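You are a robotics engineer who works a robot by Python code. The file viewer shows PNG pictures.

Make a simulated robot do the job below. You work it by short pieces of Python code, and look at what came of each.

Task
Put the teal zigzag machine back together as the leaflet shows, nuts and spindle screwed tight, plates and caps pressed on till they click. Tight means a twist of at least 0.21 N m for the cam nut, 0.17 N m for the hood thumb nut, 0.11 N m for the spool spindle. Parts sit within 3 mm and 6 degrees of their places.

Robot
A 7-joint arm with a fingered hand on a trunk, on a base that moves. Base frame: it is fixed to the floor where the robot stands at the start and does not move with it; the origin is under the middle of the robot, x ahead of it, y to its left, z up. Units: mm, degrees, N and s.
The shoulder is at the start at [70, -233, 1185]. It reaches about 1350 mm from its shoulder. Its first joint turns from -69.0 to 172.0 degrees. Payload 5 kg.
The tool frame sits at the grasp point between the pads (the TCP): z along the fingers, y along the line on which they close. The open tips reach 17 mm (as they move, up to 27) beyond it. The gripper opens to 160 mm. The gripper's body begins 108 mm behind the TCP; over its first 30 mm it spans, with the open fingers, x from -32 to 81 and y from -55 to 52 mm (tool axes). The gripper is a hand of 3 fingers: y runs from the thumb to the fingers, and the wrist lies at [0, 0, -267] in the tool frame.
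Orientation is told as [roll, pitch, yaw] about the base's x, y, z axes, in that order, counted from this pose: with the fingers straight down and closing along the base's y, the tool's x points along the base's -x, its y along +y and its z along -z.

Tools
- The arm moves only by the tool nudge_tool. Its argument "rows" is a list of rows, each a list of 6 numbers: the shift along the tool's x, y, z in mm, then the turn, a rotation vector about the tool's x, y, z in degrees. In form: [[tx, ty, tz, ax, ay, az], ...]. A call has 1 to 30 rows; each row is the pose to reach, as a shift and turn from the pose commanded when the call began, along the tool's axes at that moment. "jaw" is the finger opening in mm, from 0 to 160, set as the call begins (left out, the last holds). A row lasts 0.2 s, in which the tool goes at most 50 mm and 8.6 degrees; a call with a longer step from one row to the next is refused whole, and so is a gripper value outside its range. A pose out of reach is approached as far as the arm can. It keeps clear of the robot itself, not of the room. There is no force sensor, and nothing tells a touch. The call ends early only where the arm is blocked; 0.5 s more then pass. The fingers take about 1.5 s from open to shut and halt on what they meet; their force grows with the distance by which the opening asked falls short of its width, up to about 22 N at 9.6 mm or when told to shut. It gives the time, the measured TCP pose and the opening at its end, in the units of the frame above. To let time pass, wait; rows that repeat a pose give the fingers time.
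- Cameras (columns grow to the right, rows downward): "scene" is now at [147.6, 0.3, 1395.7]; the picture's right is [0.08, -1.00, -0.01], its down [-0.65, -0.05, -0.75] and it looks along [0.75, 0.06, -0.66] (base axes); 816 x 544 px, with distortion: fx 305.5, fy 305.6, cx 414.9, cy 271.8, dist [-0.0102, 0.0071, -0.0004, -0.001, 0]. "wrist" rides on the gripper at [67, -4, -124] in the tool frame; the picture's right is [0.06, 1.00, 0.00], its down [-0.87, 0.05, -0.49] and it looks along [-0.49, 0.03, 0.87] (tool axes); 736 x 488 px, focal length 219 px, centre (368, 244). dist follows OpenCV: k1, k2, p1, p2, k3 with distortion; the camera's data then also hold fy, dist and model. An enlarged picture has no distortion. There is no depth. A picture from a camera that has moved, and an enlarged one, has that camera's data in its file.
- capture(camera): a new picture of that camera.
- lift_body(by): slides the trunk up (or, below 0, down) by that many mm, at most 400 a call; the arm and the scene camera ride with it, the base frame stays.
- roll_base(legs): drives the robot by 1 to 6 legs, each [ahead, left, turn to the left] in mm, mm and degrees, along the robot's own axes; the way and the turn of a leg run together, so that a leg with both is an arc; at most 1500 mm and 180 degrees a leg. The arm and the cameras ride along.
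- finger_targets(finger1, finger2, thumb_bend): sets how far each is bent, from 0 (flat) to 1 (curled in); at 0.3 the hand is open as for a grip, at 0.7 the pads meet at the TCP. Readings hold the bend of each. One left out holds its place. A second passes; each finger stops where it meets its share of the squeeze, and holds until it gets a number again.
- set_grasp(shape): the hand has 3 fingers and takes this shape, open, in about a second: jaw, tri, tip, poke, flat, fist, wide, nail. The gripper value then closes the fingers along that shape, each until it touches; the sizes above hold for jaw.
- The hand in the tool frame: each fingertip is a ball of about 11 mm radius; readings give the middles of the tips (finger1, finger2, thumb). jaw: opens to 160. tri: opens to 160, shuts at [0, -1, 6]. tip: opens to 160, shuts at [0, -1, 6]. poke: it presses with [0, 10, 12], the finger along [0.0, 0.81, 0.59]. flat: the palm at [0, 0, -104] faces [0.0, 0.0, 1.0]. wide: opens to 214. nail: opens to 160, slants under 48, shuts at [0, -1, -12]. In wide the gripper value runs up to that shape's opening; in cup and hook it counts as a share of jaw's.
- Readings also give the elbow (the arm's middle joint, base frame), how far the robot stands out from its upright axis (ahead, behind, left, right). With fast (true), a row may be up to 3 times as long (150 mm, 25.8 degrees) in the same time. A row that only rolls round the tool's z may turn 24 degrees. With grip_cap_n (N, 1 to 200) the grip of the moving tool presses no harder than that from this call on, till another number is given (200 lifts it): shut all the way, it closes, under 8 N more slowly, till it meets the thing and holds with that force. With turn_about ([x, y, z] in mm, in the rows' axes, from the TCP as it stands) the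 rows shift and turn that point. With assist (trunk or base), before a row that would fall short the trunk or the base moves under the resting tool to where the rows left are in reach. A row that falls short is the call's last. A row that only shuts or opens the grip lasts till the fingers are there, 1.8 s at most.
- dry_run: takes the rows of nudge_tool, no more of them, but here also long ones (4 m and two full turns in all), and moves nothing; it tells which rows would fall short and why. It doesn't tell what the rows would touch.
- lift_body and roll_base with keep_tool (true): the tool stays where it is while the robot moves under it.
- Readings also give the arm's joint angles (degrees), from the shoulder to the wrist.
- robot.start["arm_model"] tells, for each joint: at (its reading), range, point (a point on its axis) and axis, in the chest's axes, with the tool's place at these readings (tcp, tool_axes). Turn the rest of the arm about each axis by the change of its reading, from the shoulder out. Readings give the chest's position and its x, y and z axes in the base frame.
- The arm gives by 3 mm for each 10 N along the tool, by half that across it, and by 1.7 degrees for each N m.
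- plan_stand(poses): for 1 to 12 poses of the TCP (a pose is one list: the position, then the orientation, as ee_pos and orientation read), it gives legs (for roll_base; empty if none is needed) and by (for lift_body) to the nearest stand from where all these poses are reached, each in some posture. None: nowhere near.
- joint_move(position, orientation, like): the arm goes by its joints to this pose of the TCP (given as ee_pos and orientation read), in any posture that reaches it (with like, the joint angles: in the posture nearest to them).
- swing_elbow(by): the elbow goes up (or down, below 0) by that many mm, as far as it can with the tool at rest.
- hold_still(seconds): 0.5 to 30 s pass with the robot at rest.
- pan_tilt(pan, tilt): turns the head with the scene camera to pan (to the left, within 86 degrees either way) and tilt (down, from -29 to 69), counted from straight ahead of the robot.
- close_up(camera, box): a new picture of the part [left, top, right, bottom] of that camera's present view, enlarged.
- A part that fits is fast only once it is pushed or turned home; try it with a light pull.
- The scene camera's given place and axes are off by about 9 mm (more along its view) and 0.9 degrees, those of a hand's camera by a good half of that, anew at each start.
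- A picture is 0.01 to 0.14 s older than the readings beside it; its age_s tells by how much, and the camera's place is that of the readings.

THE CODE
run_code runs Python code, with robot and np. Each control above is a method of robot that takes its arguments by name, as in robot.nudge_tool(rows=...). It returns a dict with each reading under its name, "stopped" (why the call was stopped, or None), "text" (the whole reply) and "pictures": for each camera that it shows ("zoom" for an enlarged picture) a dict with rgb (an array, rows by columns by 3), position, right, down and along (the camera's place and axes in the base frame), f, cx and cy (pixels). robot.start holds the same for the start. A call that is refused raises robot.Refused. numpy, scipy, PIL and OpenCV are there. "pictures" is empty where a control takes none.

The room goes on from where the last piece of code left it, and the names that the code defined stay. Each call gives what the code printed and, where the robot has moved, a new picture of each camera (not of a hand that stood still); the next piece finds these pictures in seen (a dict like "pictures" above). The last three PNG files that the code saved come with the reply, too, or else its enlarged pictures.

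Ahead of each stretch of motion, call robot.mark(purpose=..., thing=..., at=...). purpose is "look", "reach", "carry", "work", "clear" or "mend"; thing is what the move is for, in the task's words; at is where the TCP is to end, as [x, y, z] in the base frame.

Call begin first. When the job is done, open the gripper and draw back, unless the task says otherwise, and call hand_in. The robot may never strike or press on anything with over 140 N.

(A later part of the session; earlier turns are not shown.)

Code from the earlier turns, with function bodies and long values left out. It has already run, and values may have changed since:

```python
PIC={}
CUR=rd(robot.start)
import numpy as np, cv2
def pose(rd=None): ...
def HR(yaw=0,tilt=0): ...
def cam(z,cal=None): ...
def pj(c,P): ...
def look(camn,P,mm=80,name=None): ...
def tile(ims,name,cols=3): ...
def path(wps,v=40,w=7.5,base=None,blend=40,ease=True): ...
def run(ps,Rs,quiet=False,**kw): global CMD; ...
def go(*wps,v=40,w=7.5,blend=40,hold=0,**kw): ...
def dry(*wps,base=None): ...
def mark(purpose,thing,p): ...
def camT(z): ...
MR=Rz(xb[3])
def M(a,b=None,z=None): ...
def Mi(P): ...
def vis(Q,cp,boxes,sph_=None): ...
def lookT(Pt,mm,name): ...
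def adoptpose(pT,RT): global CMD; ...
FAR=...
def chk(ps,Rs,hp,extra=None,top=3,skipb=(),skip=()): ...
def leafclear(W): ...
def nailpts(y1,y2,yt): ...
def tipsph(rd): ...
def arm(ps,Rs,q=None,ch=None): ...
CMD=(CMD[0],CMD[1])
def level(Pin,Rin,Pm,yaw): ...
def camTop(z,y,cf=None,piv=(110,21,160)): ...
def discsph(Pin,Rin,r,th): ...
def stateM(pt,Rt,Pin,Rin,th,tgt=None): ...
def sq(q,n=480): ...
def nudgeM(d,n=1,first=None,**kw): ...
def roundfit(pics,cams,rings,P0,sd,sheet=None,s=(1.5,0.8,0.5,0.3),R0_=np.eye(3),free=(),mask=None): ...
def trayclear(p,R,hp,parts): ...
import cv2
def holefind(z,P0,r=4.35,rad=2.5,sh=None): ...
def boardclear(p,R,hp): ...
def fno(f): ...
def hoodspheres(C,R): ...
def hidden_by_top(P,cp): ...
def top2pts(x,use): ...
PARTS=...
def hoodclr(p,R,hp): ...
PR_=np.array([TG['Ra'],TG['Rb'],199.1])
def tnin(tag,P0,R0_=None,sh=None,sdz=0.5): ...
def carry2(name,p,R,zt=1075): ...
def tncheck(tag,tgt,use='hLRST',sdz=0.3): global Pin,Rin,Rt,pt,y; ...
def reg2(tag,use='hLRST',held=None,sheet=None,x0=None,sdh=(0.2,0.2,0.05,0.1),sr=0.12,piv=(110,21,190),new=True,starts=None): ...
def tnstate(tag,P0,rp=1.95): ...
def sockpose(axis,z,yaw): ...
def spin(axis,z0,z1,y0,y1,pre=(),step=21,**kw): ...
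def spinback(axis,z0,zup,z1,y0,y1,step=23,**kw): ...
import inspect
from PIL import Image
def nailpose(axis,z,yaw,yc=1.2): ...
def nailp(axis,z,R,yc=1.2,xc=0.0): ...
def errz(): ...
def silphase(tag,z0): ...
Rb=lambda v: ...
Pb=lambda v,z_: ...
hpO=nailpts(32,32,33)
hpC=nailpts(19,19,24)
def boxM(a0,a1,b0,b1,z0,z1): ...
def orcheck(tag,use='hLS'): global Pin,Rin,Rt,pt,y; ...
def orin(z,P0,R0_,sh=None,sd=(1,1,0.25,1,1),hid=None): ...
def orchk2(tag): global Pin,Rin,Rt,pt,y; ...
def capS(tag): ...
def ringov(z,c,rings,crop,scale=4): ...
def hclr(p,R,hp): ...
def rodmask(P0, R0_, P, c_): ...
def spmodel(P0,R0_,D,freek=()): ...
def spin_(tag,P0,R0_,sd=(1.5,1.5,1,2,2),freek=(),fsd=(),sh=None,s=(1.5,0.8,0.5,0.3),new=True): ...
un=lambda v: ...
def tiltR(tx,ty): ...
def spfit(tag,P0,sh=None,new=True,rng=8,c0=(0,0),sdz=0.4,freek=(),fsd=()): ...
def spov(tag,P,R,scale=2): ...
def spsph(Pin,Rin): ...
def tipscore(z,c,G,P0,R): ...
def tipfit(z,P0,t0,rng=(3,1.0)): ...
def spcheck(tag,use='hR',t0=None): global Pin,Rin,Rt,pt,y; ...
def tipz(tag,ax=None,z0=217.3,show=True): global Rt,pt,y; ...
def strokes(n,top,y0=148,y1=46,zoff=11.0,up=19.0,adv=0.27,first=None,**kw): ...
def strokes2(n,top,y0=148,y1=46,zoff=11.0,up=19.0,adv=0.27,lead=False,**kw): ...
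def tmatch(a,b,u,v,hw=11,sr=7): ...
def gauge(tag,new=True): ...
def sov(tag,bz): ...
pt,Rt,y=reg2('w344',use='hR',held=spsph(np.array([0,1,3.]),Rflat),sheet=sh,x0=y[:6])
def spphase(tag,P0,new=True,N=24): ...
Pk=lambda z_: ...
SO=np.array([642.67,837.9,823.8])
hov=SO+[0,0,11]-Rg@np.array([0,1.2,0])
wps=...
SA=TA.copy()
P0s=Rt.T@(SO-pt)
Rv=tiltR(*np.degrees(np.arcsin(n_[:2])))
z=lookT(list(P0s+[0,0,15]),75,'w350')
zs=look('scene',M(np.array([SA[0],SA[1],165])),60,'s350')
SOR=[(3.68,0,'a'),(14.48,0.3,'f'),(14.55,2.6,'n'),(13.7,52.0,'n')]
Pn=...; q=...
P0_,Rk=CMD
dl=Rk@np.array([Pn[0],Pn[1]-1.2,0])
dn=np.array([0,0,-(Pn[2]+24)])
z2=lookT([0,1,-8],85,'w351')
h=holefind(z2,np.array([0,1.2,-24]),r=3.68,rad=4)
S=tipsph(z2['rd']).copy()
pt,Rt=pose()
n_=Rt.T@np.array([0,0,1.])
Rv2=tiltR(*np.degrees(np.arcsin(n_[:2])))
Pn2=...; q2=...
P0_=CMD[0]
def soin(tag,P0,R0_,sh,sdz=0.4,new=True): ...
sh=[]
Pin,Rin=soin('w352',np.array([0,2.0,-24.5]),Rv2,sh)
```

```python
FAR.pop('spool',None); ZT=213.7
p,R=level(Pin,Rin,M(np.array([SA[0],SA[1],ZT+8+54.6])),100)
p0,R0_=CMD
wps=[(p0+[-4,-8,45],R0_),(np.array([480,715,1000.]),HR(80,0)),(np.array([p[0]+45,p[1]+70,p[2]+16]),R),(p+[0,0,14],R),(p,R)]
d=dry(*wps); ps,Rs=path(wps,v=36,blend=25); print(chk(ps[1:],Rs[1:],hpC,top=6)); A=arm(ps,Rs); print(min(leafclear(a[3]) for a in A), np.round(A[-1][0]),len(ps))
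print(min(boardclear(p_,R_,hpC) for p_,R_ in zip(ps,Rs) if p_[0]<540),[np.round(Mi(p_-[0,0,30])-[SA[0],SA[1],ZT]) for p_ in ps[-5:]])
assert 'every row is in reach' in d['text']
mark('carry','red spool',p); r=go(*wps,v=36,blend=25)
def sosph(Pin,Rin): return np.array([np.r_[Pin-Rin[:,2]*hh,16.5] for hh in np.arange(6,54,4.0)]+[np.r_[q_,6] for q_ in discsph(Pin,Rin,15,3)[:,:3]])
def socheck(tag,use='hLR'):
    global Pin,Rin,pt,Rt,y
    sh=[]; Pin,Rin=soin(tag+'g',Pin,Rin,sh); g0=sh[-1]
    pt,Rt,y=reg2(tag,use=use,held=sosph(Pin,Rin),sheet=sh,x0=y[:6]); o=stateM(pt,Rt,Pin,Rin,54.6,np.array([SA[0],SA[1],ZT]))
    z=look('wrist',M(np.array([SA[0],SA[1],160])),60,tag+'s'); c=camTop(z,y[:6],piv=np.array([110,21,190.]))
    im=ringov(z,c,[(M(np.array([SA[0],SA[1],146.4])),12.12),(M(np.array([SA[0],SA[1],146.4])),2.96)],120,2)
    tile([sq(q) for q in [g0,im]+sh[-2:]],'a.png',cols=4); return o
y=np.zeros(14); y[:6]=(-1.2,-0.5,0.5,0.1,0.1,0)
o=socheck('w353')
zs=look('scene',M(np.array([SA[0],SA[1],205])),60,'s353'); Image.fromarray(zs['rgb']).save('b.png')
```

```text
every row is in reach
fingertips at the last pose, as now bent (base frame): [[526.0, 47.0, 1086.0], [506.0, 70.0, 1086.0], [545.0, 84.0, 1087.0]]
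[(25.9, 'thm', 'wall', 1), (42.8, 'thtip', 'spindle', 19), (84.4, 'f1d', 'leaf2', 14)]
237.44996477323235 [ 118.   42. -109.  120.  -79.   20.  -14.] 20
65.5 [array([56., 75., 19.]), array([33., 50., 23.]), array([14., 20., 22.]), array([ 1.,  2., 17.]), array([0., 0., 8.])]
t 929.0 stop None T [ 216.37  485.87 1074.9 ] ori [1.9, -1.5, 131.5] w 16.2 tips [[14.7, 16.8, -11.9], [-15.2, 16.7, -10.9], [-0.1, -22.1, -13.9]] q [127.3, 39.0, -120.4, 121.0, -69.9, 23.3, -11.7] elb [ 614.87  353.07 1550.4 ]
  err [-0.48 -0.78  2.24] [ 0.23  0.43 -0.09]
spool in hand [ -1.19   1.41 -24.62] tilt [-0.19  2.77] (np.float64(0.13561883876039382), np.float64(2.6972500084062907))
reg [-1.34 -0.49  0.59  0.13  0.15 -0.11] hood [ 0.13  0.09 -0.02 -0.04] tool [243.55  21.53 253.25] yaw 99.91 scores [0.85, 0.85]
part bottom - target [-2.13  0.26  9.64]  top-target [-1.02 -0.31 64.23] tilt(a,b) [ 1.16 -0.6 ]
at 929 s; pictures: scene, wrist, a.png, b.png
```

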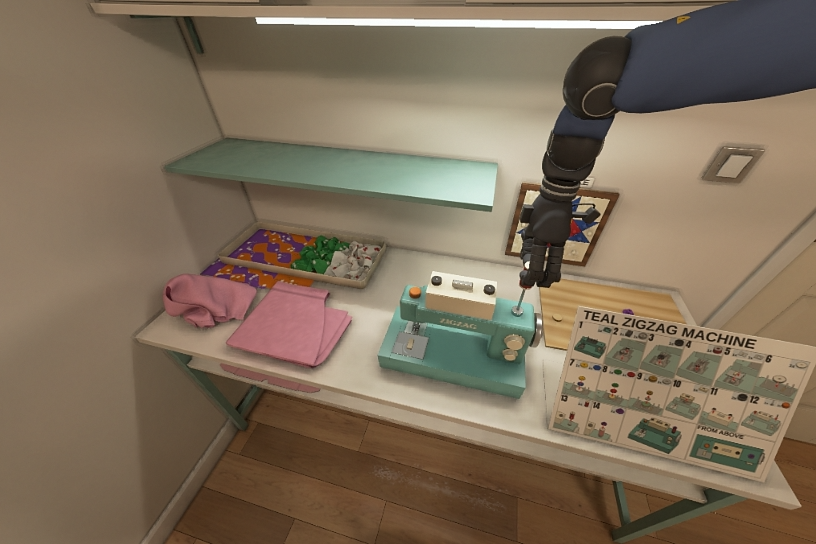

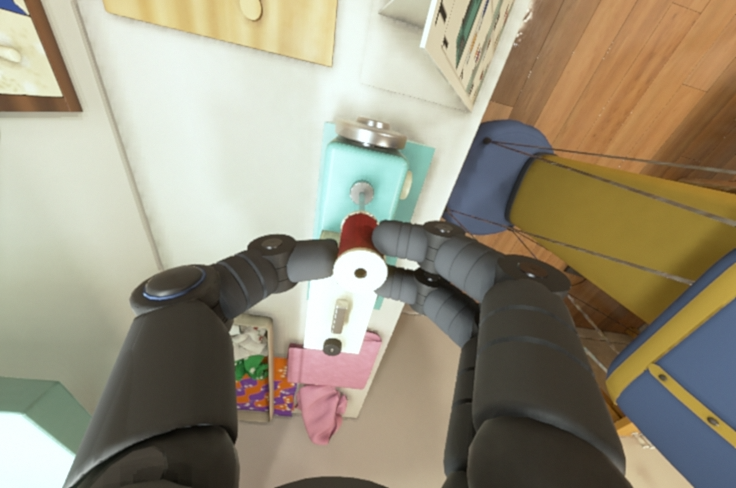

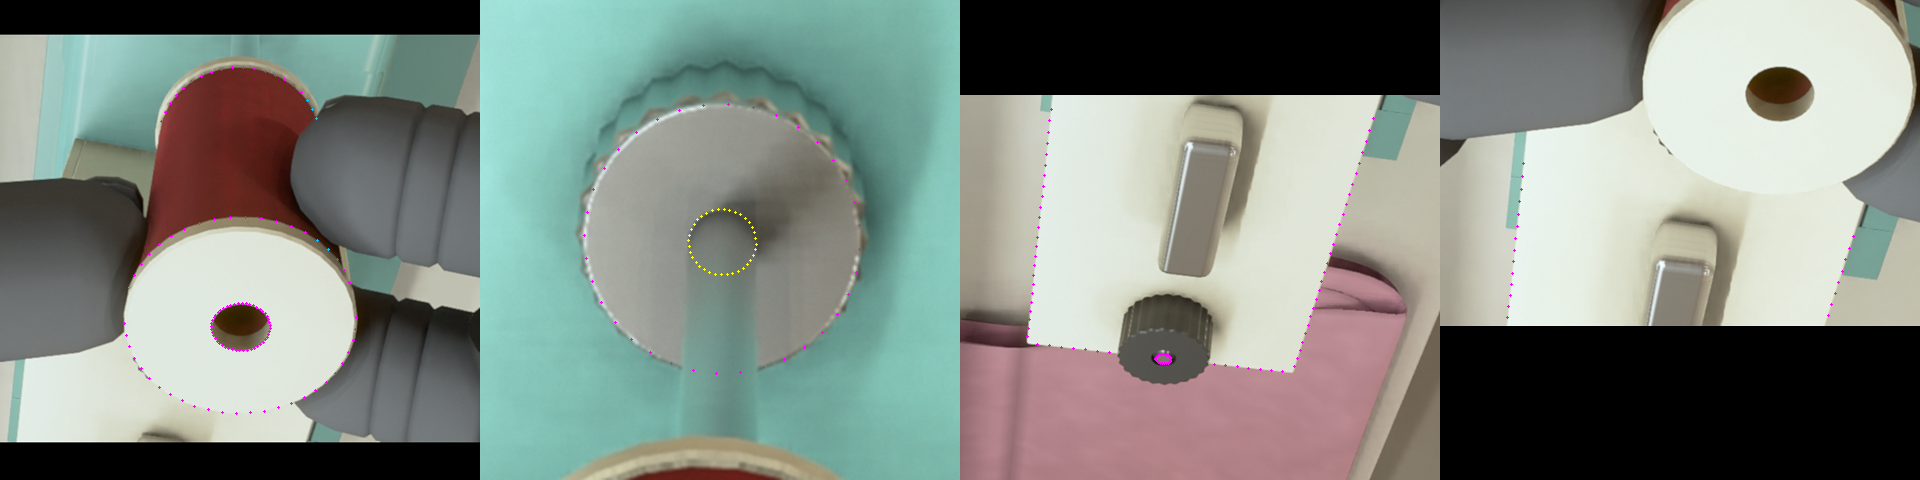

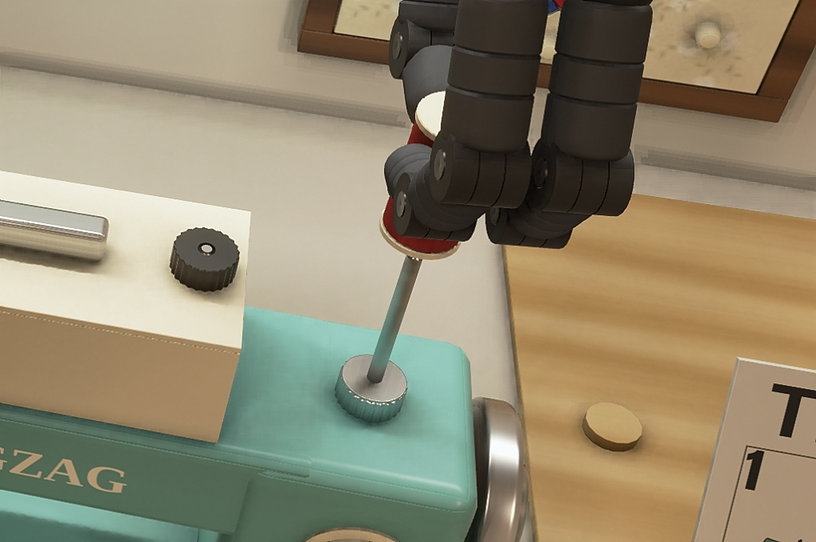

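```python
z=PIC['s353']; c=dict(cam(z))
# align the scene camera on the spindle's base
Pq,_,_=roundfit([z],[c],[(12.12,0,'a')],M(np.array([SA[0],SA[1],146.4])),(8,8,0.001,0.001,0.001),None,(4,2.5,1.5,0.8,0.5))
print(Mi(Pq))
def pixoff(c,X,uv): return np.array(uv)-pj(c,np.array([X]))[0]
off=pixoff(c,M(np.array(PR_)),(206.7,247.6)); print(off,pj(c,np.array([M(np.array([SA[0],SA[1],146.4]))]))+off)
top,bot,n=o; t_=np.linspace(0,2*np.pi,48,endpoint=False); x0_,y0_,sc=340,180,5
cr=cv2.resize(z['rgb'][y0_:y0_+240,x0_-20:x0_+140],None,fx=sc,fy=sc,interpolation=cv2.INTER_CUBIC)
for O,rr,col in ((bot,14.55,(255,0,255)),(np.array([SA[0],SA[1],146.4]),12.12,(255,255,0)),(np.array([SA[0],SA[1],205]),2.96,(0,255,255))):
    for a_ in pj(c,M(O+np.c_[rr*np.cos(t_),rr*np.sin(t_),0*t_]))+off: cv2.circle(cr,(int((a_[0]-x0_+20+0.5)*sc),int((a_[1]-y0_+0.5)*sc)),1,col,-1)
Image.fromarray(cr).save('a.png')
```

```text
[244.84  20.92 146.4 ]
[ 1.2 -0.3] [[372.87 376.15]]
at 929 s; pictures: a.png
```

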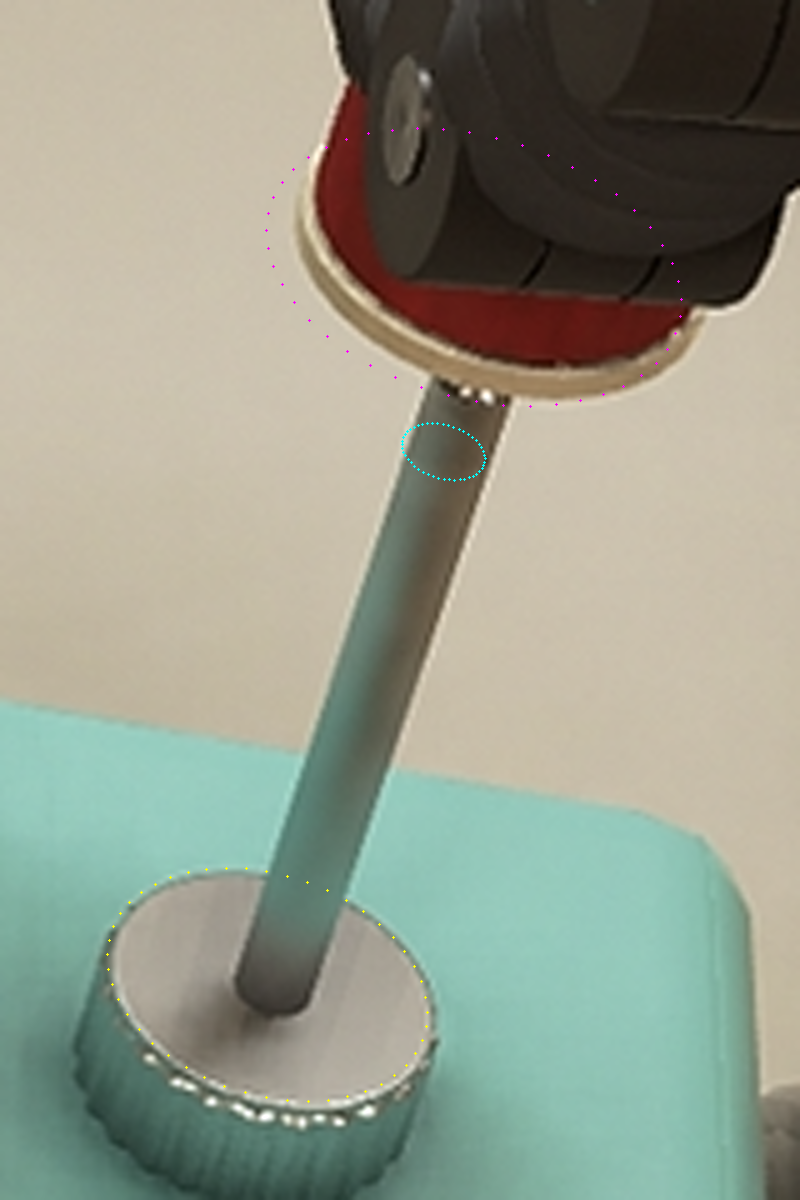

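```python
s_=0.986; Cw=np.array(camT(PIC['w353g'])['position']); SOR=[(r_*s_,d_*s_,k) for r_,d_,k in SOR]; Pin=Cw+(Pin-Cw)*s_; SOL=54.6*s_; print(Pin,SOL)
exec(inspect.getsource(soin).replace('r=3.68','r=3.63').replace('n*52','n*51.3').replace('(13.4,14.5)','(13.2,14.3)').replace('sdz=0.4','sdz=0.15'),globals())
exec(inspect.getsource(socheck).replace('54.6','SOL'),globals())
stateM(pt,Rt,Pin,Rin,SOL,np.array([SA[0],SA[1],ZT]))
adoptpose(pt,Rt)
p,R=level(Pin,Rin,M(np.array([SA[0],SA[1],ZT+2.0+SOL])),100)
mark('carry','red spool',p-[0,0,69])
r=run([p+[0,0,4],p+[0,0,1],p],[R]*3)
o=socheck('w354')
def sceneov(tag,rings,box=(320,180,160,240),sc=4):
    z=look('scene',M(np.array([SA[0],SA[1],205])),60,tag); c=cam(z); d2,_=tmatch(PIC['s353']['rgb'],z['rgb'],205,256,22,10)
    off=np.array([206.7+1.0,247.6])+d2-pj(c,np.array([M(np.array(PR_))]))[0]; x0_,y0_,w_,h_=box; t_=np.linspace(0,2*np.pi,48,endpoint=False)
    cr=cv2.resize(z['rgb'][y0_:y0_+h_,x0_:x0_+w_],None,fx=sc,fy=sc,interpolation=cv2.INTER_CUBIC)
    for (O,rr),col in zip(rings,[(255,0,255),(255,255,0),(0,255,255),(0,0,255)]):
        for a_ in pj(c,M(O+np.c_[rr*np.cos(t_),rr*np.sin(t_),0*t_]))+off: cv2.circle(cr,(int((a_[0]-x0_+0.5)*sc),int((a_[1]-y0_+0.5)*sc)),1,col,-1)
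    return cr
Image.fromarray(sceneov('s354',[(o[1],14.35),(np.array([SA[0],SA[1],146.4]),12.12),(np.array([SA[0],SA[1],200]),2.96)])).save('b.png')
```

```text
[ -0.18   1.43 -25.95] 53.8356
part bottom - target [-1.09  0.44 11.72]  top-target [-0.   -0.12 65.54] tilt(a,b) [ 1.16 -0.6 ]
t 930.8 stop None T [ 218.    486.04 1064.1 ] ori [2.8, -0.5, 131.5] w 15.9 tips [[14.7, 16.8, -11.9], [-15.2, 16.7, -10.9], [-0.1, -22.9, -13.7]] q [126.3, 38.2, -120.8, 120.6, -70.2, 23.1, -11.8] elb [ 608.32  359.21 1544.8 ]
  err [ 1.5  -0.35 -0.8 ] [-0.08  0.3  -0.1 ]
spool in hand [  0.11   1.14 -25.77] tilt [0.45 2.45] (np.float64(0.5612468041874277), np.float64(2.274035480922619))
reg [-1.02 -0.17  0.26  0.21  0.12 -0.09] hood [ 0.14  0.1  -0.02 -0.03] tool [244.36  20.77 241.89] yaw 99.89 scores [0.86, 0.86]
part bottom - target [-0.08 -0.76  0.15]  top-target [ 0.57 -0.21 53.98] tilt(a,b) [0.69 0.58]
at 931 s; pictures: scene, wrist, a.png, b.png
```

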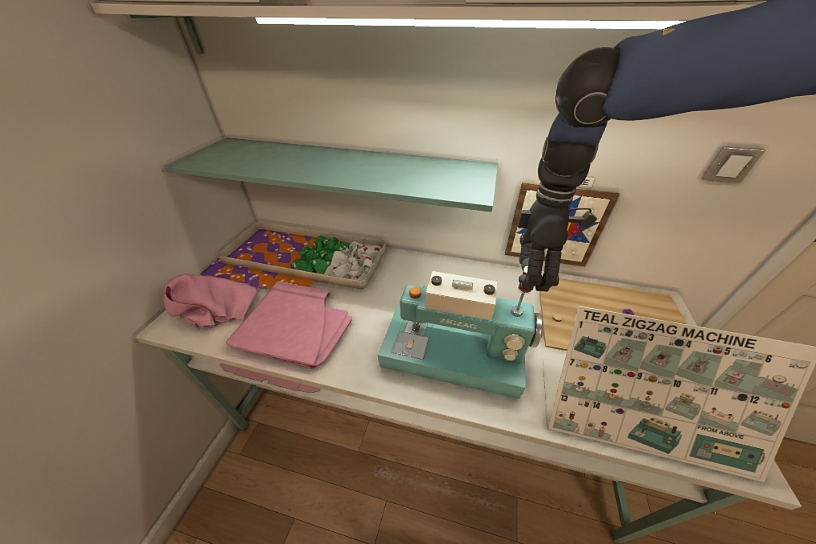

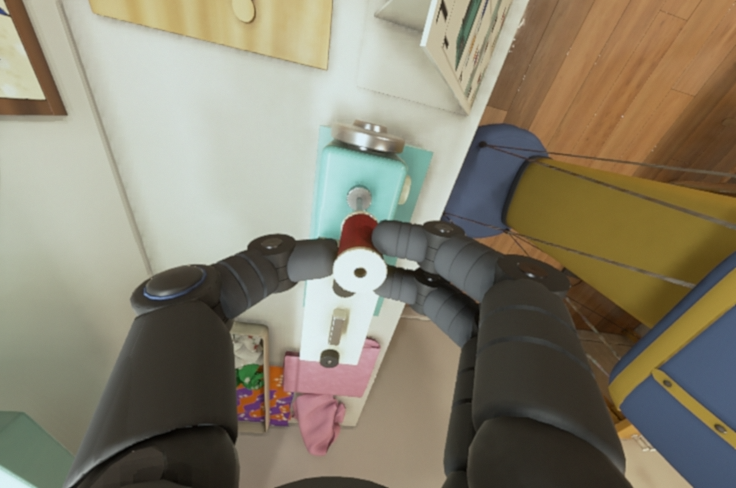

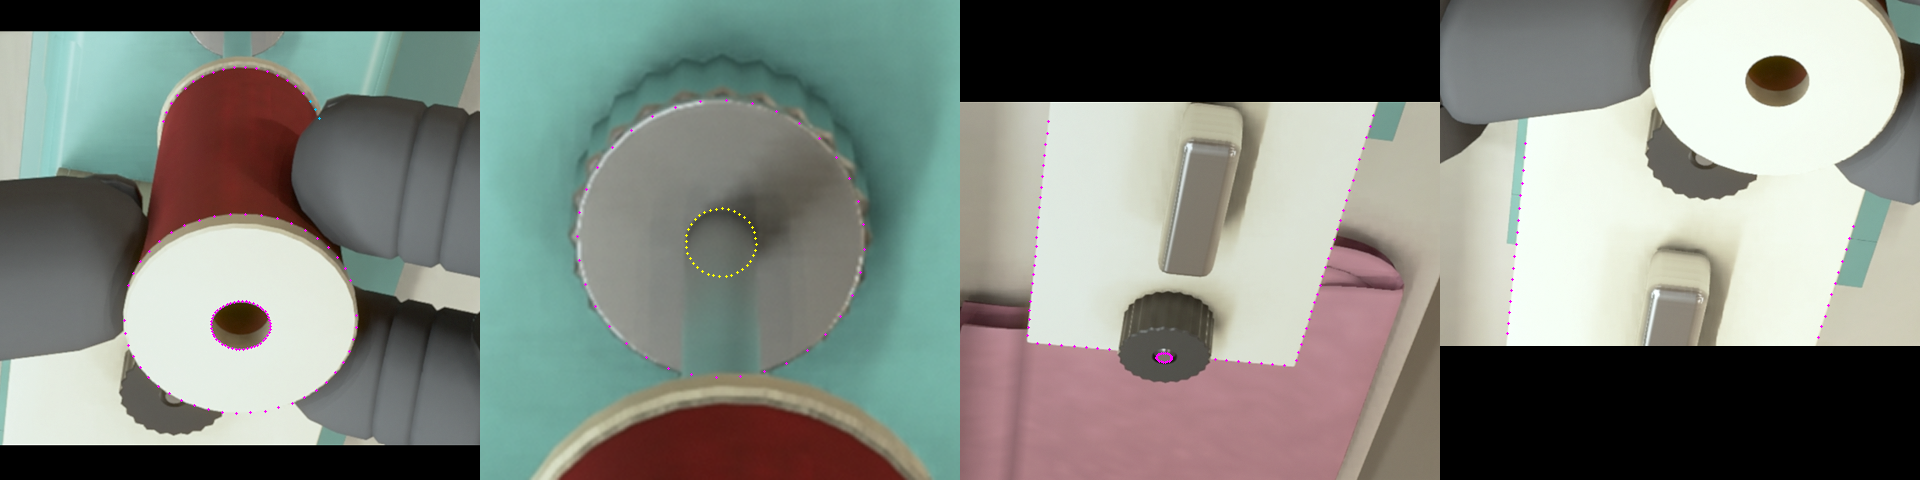

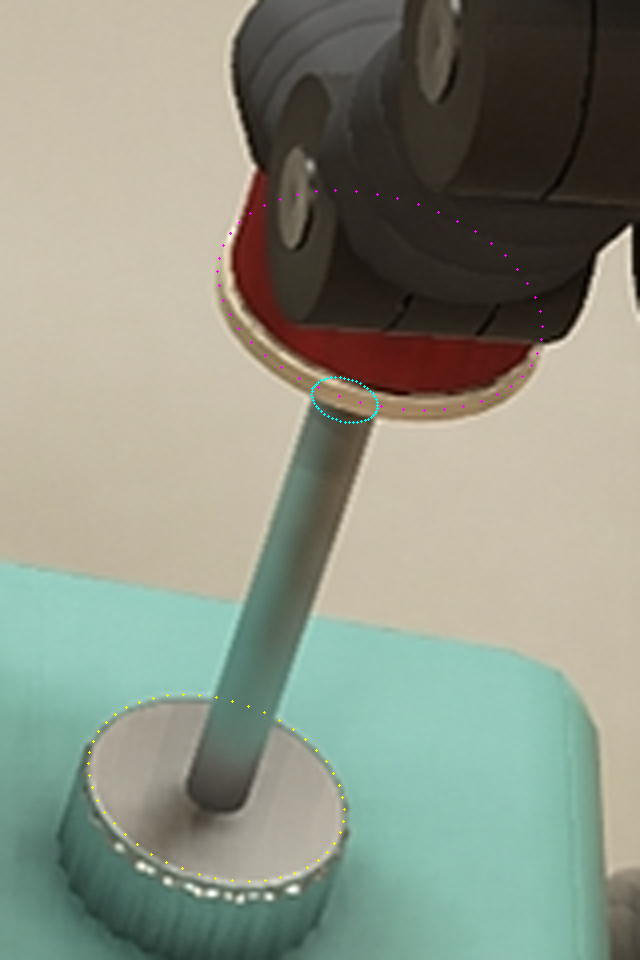

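```python
adoptpose(pt,Rt); rz0=Mi(pose()[0])[2]
r=nudgeM([-0.2,0,-18],n=4,first=[0,0.5,-2.0])
print('reading dz',Mi(pose()[0])[2]-rz0)
o=socheck('w355')
```

```text
t 932.1 stop None T [ 217.58  486.88 1044.8 ] ori [2.8, -0.5, 131.5] w 15.4 tips [[14.7, 16.8, -11.9], [-15.2, 16.7, -10.9], [-0.1, -22.9, -13.7]] q [124.6, 38.2, -121.2, 120.6, -69.6, 21.3, -11.7] elb [ 606.76  366.98 1533.7 ]
  err [1.   0.61 1.55] [0.09 0.2  0.01]
reading dz -19.299999999999955
spool in hand [  0.11   0.76 -25.56] tilt [0.44 1.26] (np.float64(0.4537879510110319), np.float64(1.2017887328459151))
reg [-0.72 -1.19  1.3   0.06  0.17 -0.01] hood [ 0.11  0.03  0.01 -0.09] tool [245.15  21.92 221.85] yaw 99.84 scores [0.87, 0.87]
part bottom - target [  0.81  -0.37 -20.09]  top-target [ 1.34  1.32 33.71] tilt(a,b) [0.57 1.8 ]
at 932 s; pictures: scene, wrist, a.png
```

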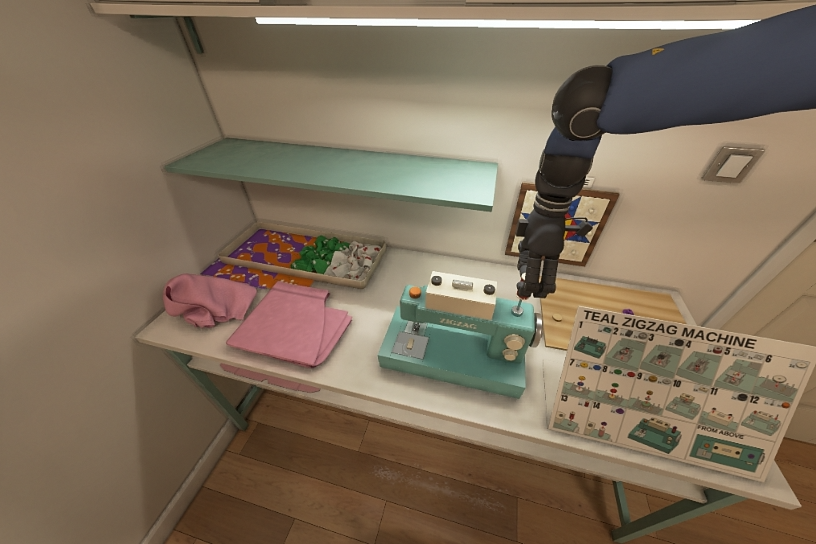

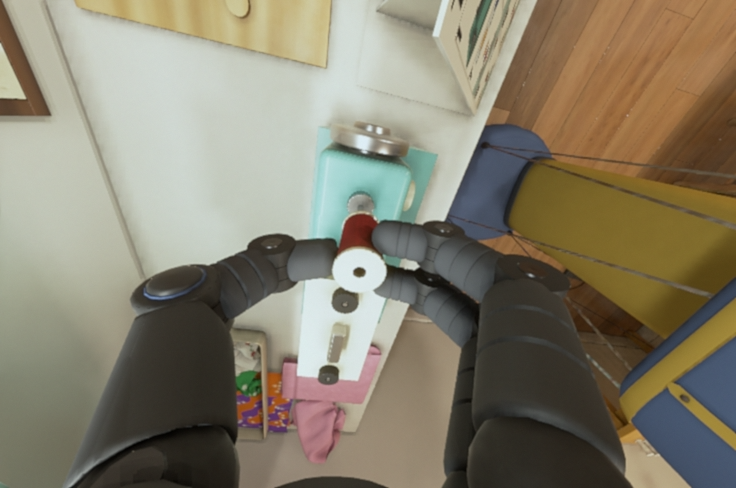

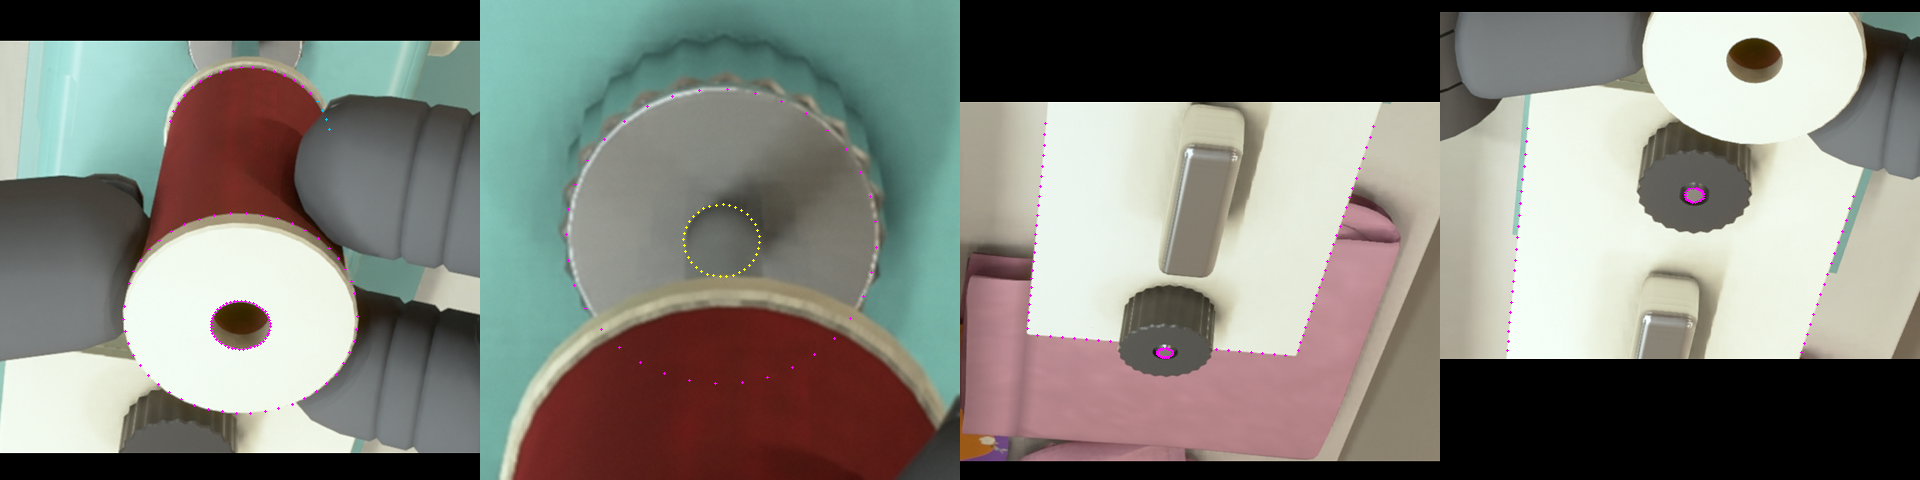

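```python
adoptpose(pt,Rt); rz0=Mi(pose()[0])[2]; P0_,Rk=CMD
ps=[P0_+MR@np.array([-0.9*min(1,v/10),-0.9*min(1,v/10),-v]) for v in (5,13,22,31,38,43,46,47.2)]
print(hclr(ps[-1],Rk,hpO))
r=run(ps,[Rk]*len(ps))
print('reading dz',Mi(pose()[0])[2]-rz0)
o=socheck('w356')
Image.fromarray(sceneov('s356',[(o[1],14.35),(np.array([SA[0],SA[1],146.4]),14.35)])).save('b.png')
```

```text
((35.3, 'f2tip'), (47.7, 'f2tip'))
t 934.0 stop None T [217.4  484.88 997.5 ] ori [2.8, -0.5, 131.5] w 16.1 tips [[14.7, 16.8, -11.9], [-15.2, 16.7, -10.9], [-0.2, -21.9, -12.8]] q [121.2, 37.9, -122.8, 120.9, -67.2, 17.1, -11.1] elb [ 600.42  381.1  1511.3 ]
  err [ 0.72 -1.14  1.5 ] [0.13 0.12 0.06]
reading dz -47.299999999999955
spool in hand [ -0.09   1.32 -25.96] tilt [-0.05  2.88] (np.float64(-0.05919067103518122), np.float64(2.758802355490362))
reg [-1.54  0.09 -0.16  0.    0.03  0.06] hood [ 0.19  0.04  0.02 -0.09] tool [244.77  20.5  175.6 ] yaw 99.82 scores [0.87, 0.88, 0.88, 0.62, 0.88, 0.34]
part bottom - target [  0.55  -0.77 -65.94]  top-target [  0.83  -0.69 -12.11] tilt(a,b) [0.3  0.08]
at 934 s; pictures: scene, wrist, a.png, b.png
```

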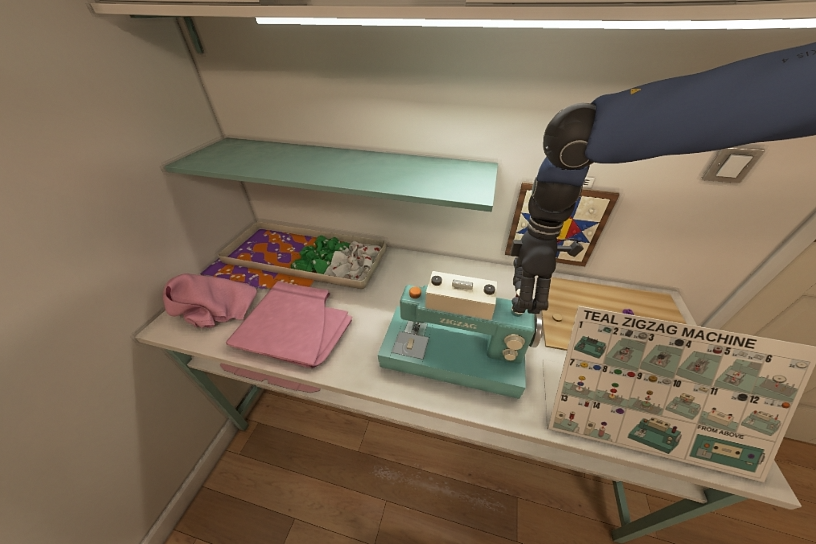

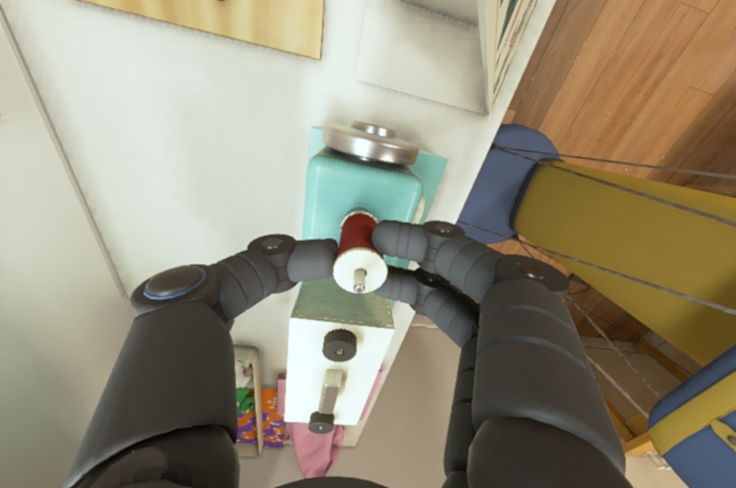

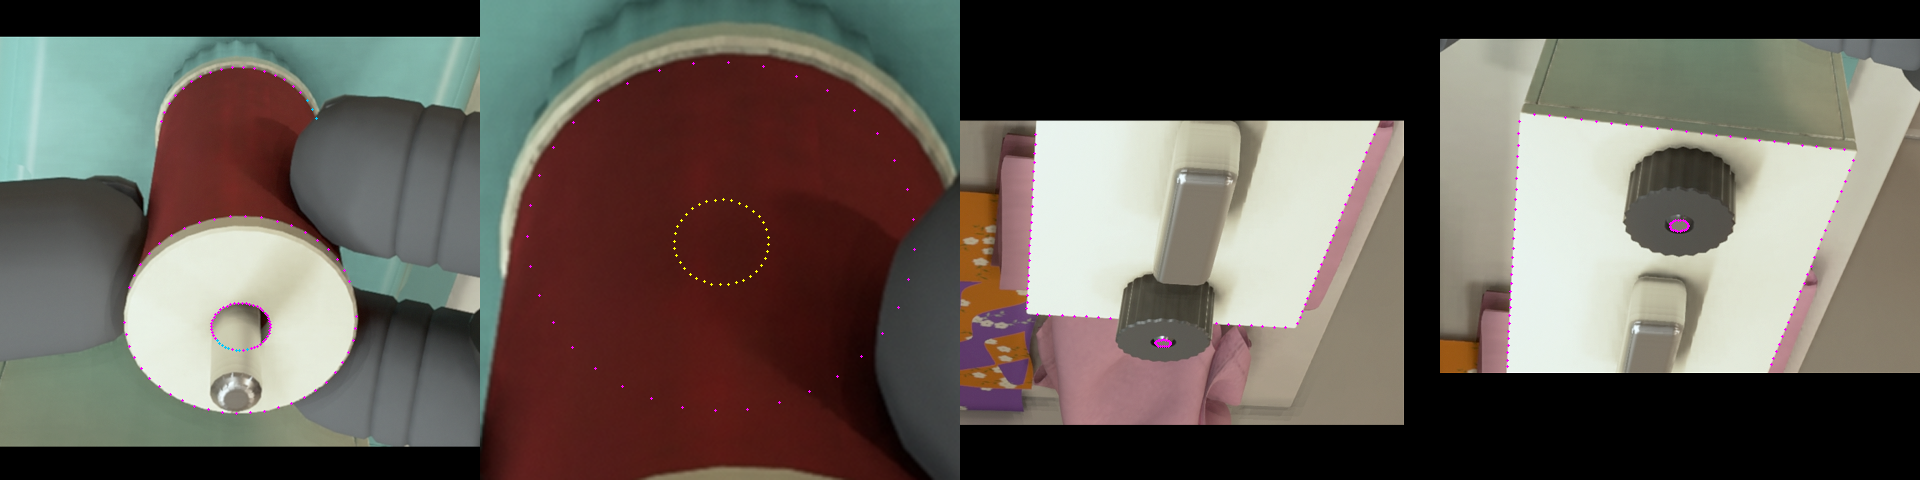

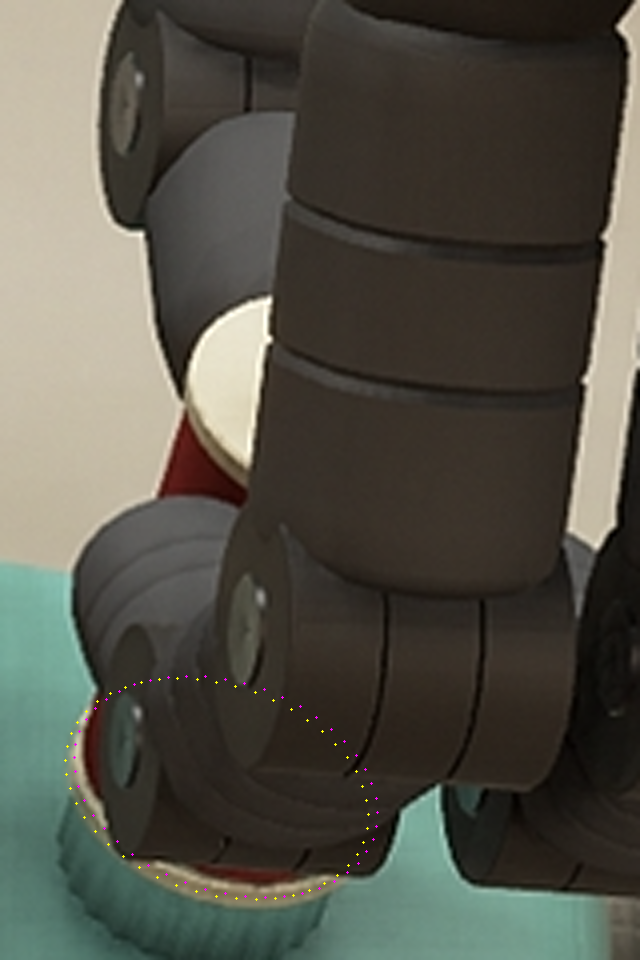

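```python
PU=np.array([596.32,754.54,782.1]); PARTS.pop('so',None)
hpP=nailpts(21,21,22)
best=[]
for yw in (50,60,70,80,90,100,110,120):
    R=HR(yw,0); p=np.array([PU[0],PU[1],771.0])-R@np.array([0,4.3,0]); cl=sorted([c for c in trayclear(p,R,hpP,PARTS) if c[0]!='pu'],key=lambda c:c[1])[0]; best.append((yw,cl))
print(best)
FAR['spindle']=('cyl',(SA[0],SA[1]),3.2,214); FAR['spool']=('cyl',(SA[0],SA[1]),14.5,201)
p0,R0_=CMD
mark('clear','red spool',p0+[0,0,60])
r=run([p0],[R0_],jaw=42,grip_cap_n=9)
Rg=HR(110,0); hov=PU+[0,0,14]-Rg@np.array([0,4.3,0])
wps=[(p0+[0,0,30],R0_),(p0+[0,0,66],R0_),(np.array([380,640,1035.]),HR(104,0)),(hov+[-25,-15,90],Rg),(hov,Rg)]
d=dry(*wps); ps,Rs=path(wps,blend=22); print(chk(ps,Rs,hpO,top=6)); A=arm(ps,Rs); print(min(leafclear(a[3]) for a in A), np.round(A[-1][0]),len(ps))
print([np.round(Mi(p_)-[SA[0],SA[1],ZT]) for p_ in ps[:6]],CUR['gripper_width'])
Image.fromarray(robot.capture(camera='wrist')['pictures']['wrist']['rgb']).save('a.png')
```

```text
[(50, ('r4', 9.6, 'f1d')), (60, ('r4', 7.4, 'f1d')), (70, ('r4', 7.6, 'f1d')), (80, ('r4', 10.1, 'f1d')), (90, ('r4', 9.5, 'f2d')), (100, ('r4', 7.4, 'f2d')), (110, ('r4', 7.6, 'f2d')), (120, ('r4', 10.3, 'f2d'))]
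t 935.2 stop None T [217.37 485.02 997.2 ] ori [2.8, -0.5, 131.5] w 45.5 tips [[14.6, 30.7, -11.2], [-14.5, 31.3, -11.7], [0.0, -33.1, -13.5]] q [121.2, 37.9, -122.8, 120.9, -67.2, 17.1, -11.1] elb [ 600.42  381.1  1511.3 ]
  err [ 0.69 -1.01  1.2 ] [0.13 0.12 0.06]
every row is in reach
fingertips at the last pose, as now bent (base frame): [[952.0, -141.0, 809.0], [929.0, -122.0, 809.0], [980.0, -81.0, 812.0]]
[(7.0, 'thtip', 'spool', 1), (27.1, 'f2tip', 'spindle', 3), (28.5, 'f1tip', 'tray', 18), (45.6, 'f1d', 'leaf2', 5), (102.7, 'thm', 'wall', 15)]
205.48162062927085 [ 105.   47. -141.   72.  -55.   22.  -73.] 18
[array([  0.,  -0., -18.]), array([ 3.,  2., 17.]), array([25., 22., 23.]), array([54., 49., 18.]), array([82., 75., 14.]), array([111., 101.,   9.])] 45.5
at 935 s; pictures: scene, wrist, a.png
```

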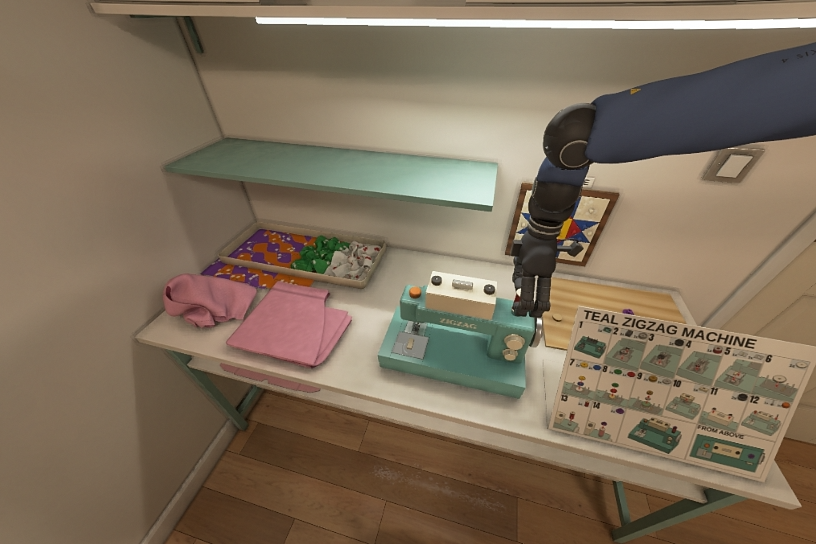

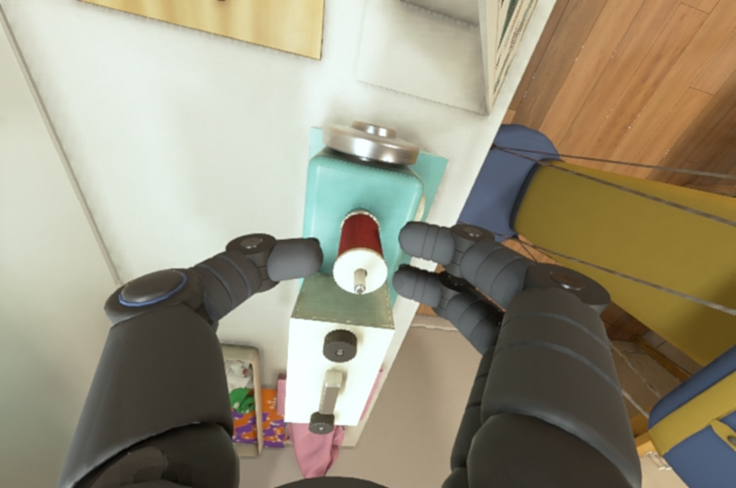

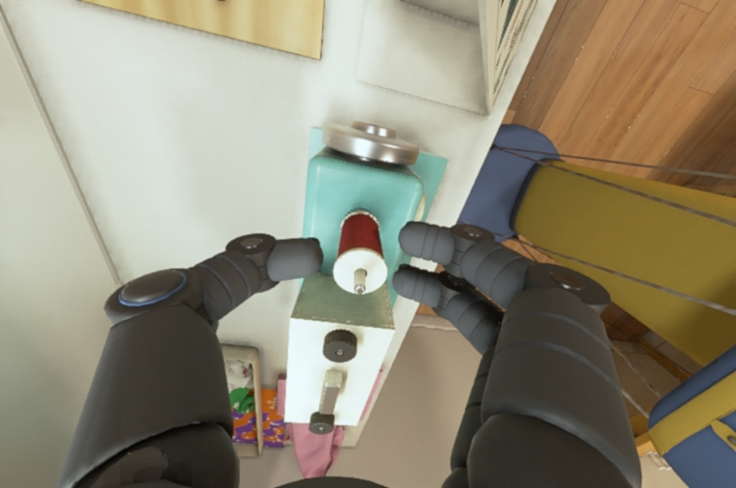

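```python
sh=[]; pt,Rt,y=reg2('w357',use='hLR',held=sosph(Pin,Rin),x0=y[:6])
Pt=Rt.T@(M(np.array([SA[0],SA[1],200.8]))-pt); z=lookT(list(Pt+[0,0,-4]),50,'w357t'); c=camTop(z,y[:6],piv=np.array([110,21,190.]))
Pq,_,_=roundfit([z],[c],[(14.28,0.3,'f'),(14.35,2.56,'n')],M(np.array([SA[0],SA[1],200.8])),(1,1,1.5,0.001,0.001),sh,(1.2,0.6,0.3)); print('spool top',Mi(Pq))
im=ringov(z,c,[(M(np.array([SA[0],SA[1],ZT])),1.47),(M(np.array([SA[0],SA[1],200.8])),3.0)],120,2)
mark('reach','purple cap',hov)
r=go(*wps,blend=22)
PUR=[(3.23,0,'a'),(7.58,0.2,'f'),(15.76,10.2,'f'),(15.85,12.9,'n')]
pt,Rt=pose(); P0s=Rt.T@(PU-pt); print(P0s); n_=Rt.T@np.array([0,0,1.]); Rv=tiltR(*np.degrees(np.arcsin(n_[:2])))
z=lookT(list(P0s+[0,0,6]),60,'w358'); h=holefind(z,P0s,r=3.23,rad=5); S=tipsph(z['rd']).copy(); S[:,3]+=0.6
Pn,Rn,q=roundfit([z],[camT(z)],PUR,h,(1.5,1.5,2,0.1,0.1),sh,(1.2,0.8,0.5,0.3),Rv,free=[([3],1,1)],mask=lambda P,c:vis(P,c['position'],{},S)); print(Pn,q)
tile([sq(im),sq(sh[-1]),sq(z['rgb'])],'a.png',cols=3)
```

```text
reg [-1.67 -0.03 -0.2   0.01  0.04  0.05] hood [ 0.24  0.05  0.05 -0.09] tool [244.9   20.76 175.36] yaw 99.83 scores [0.88, 0.88]
spool top [245.13  20.69 201.93]
t 939.3 stop None T [595.7 759.7 796.3] ori [-0.2, 0.0, 141.8] w 39.1 tips [[15.7, 32.4, -11.3], [-15.3, 31.8, -11.3], [0.0, -33.1, -13.5]] q [99.8, 50.6, -126.1, 71.0, -64.3, 14.4, -78.5] elb [ 703.08  370.3  1329.5 ]
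  err [0.85 1.12 0.2 ] [0.19 0.07 0.2 ]
[-1.2   5.11 14.18]
[-2.02  6.   16.71] [(3.23, 0, 'a'), (7.58, 0.2, 'f'), (15.76, 10.2, 'f'), (15.85, np.float64(16.4), 'n')]
at 939 s; pictures: scene, wrist, a.png
```

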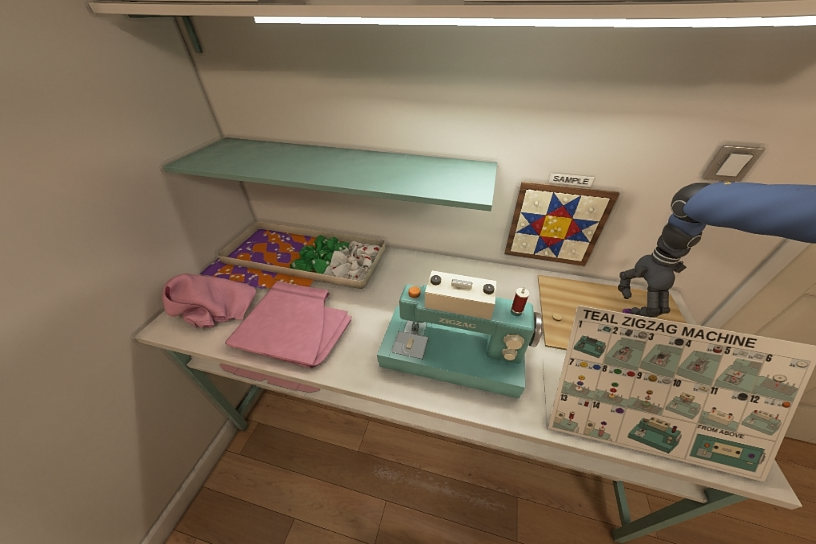

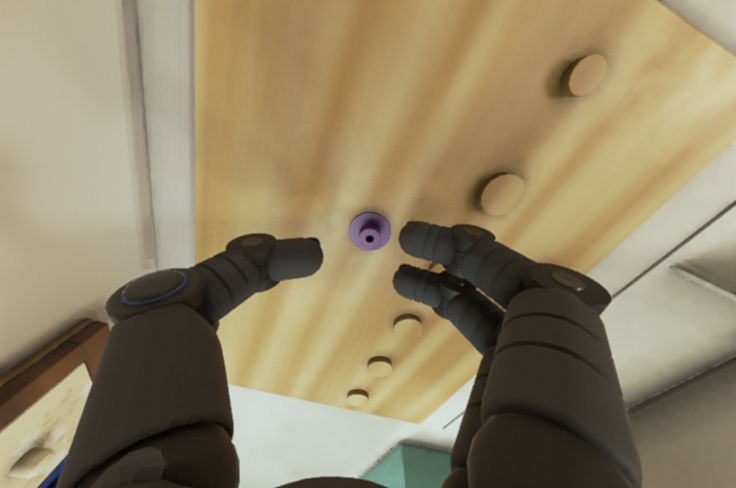

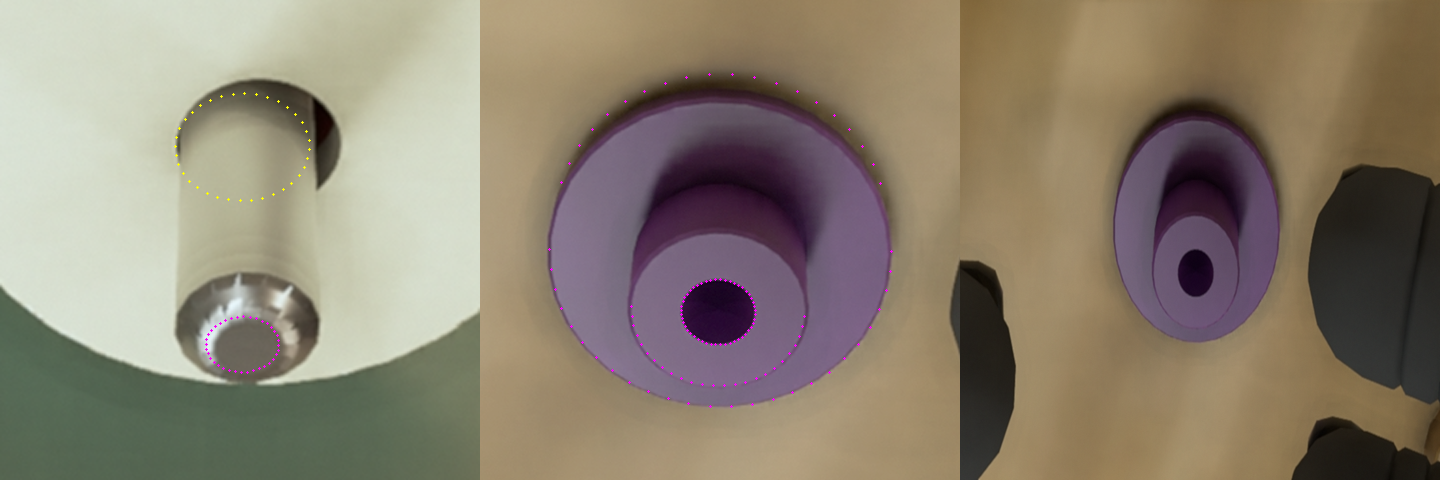

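```python
PUR=[(3.23,0,'a'),(7.58,0.2,'f'),(15.76,10.26,'f'),(15.5,10.0,'n')]
def puin(tag,P0,R0_,sh,sd=(1.5,1.5,1.5,0.1,0.1),new=True,extra=None):
    z=lookT(list(P0+[0,0,5]),52,tag) if new else PIC[tag]; h=holefind(z,P0,r=3.23,rad=3.5); S=tipsph(z['rd']).copy(); S[:,3]+=0.6; c=camT(z); C=np.array(c['position'])
    def mk(P,c_):
        ok=vis(P,c_['position'],{},S); low=(P-h)@R0_[:,2]<-5
        for dd in (0,3,6):
            k=((h-R0_[:,2]*dd-P)@R0_[:,2])/((C-P)@R0_[:,2]); q=P+(C-P)*k[:,None]; ok&=~(low&(np.linalg.norm(q-(h-R0_[:,2]*dd),axis=1)<8.4))
        return ok if extra is None else ok&extra(P)
    P,R,_=roundfit([z],[c],PUR,h,sd,sh,(1.0,0.6,0.4,0.3),R0_,mask=mk); print('cap in hand',P.round(2),'tilt',np.degrees(np.arcsin(R[:2,2])).round(2)); return P,R
sh=[]; Pn,Rn=puin('w358',np.array([-1.5,6,15.5]),Rv,sh,new=False); i0=sh[-1]
P0_,Rk=CMD
dl=Rk@np.array([Pn[0],Pn[1]-4.3,0]); dn=np.array([0,0,-(Pn[2]+9.0)])
mark('reach','purple cap',P0_+dl+dn-[0,0,2])
r=run([P0_+dl+dn*f for f in (0.3,0.65,0.9,1.0)],[Rk]*4,jaw=20,grip_cap_n=9)
Pn2,Rn2=puin('w359',np.array([0,4.3,-9.0]),Rv,sh)
tile([sq(i0),sq(sh[-1]),PIC['w359']['rgb'][:,128:608]],'a.png',cols=3)
```

```text
cap in hand [-1.8   5.97 16.3 ] tilt [ 0.06 -0.31]
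t 941.1 stop None T [593.24 757.23 772.8 ] ori [-0.2, 0.0, 141.8] w 20.3 tips [[15.0, 20.7, -10.6], [-15.2, 21.2, -11.8], [-0.1, -21.4, -12.5]] q [96.4, 51.2, -122.5, 70.4, -64.7, 12.2, -79.3] elb [ 704.44  370.41 1302.5 ]
  err [-0.49  0.84  2.  ] [0.19 0.07 0.2 ]
cap in hand [ 0.93  3.74 -8.72] tilt [ 0.09 -0.23]
at 941 s; pictures: scene, wrist, a.png
```

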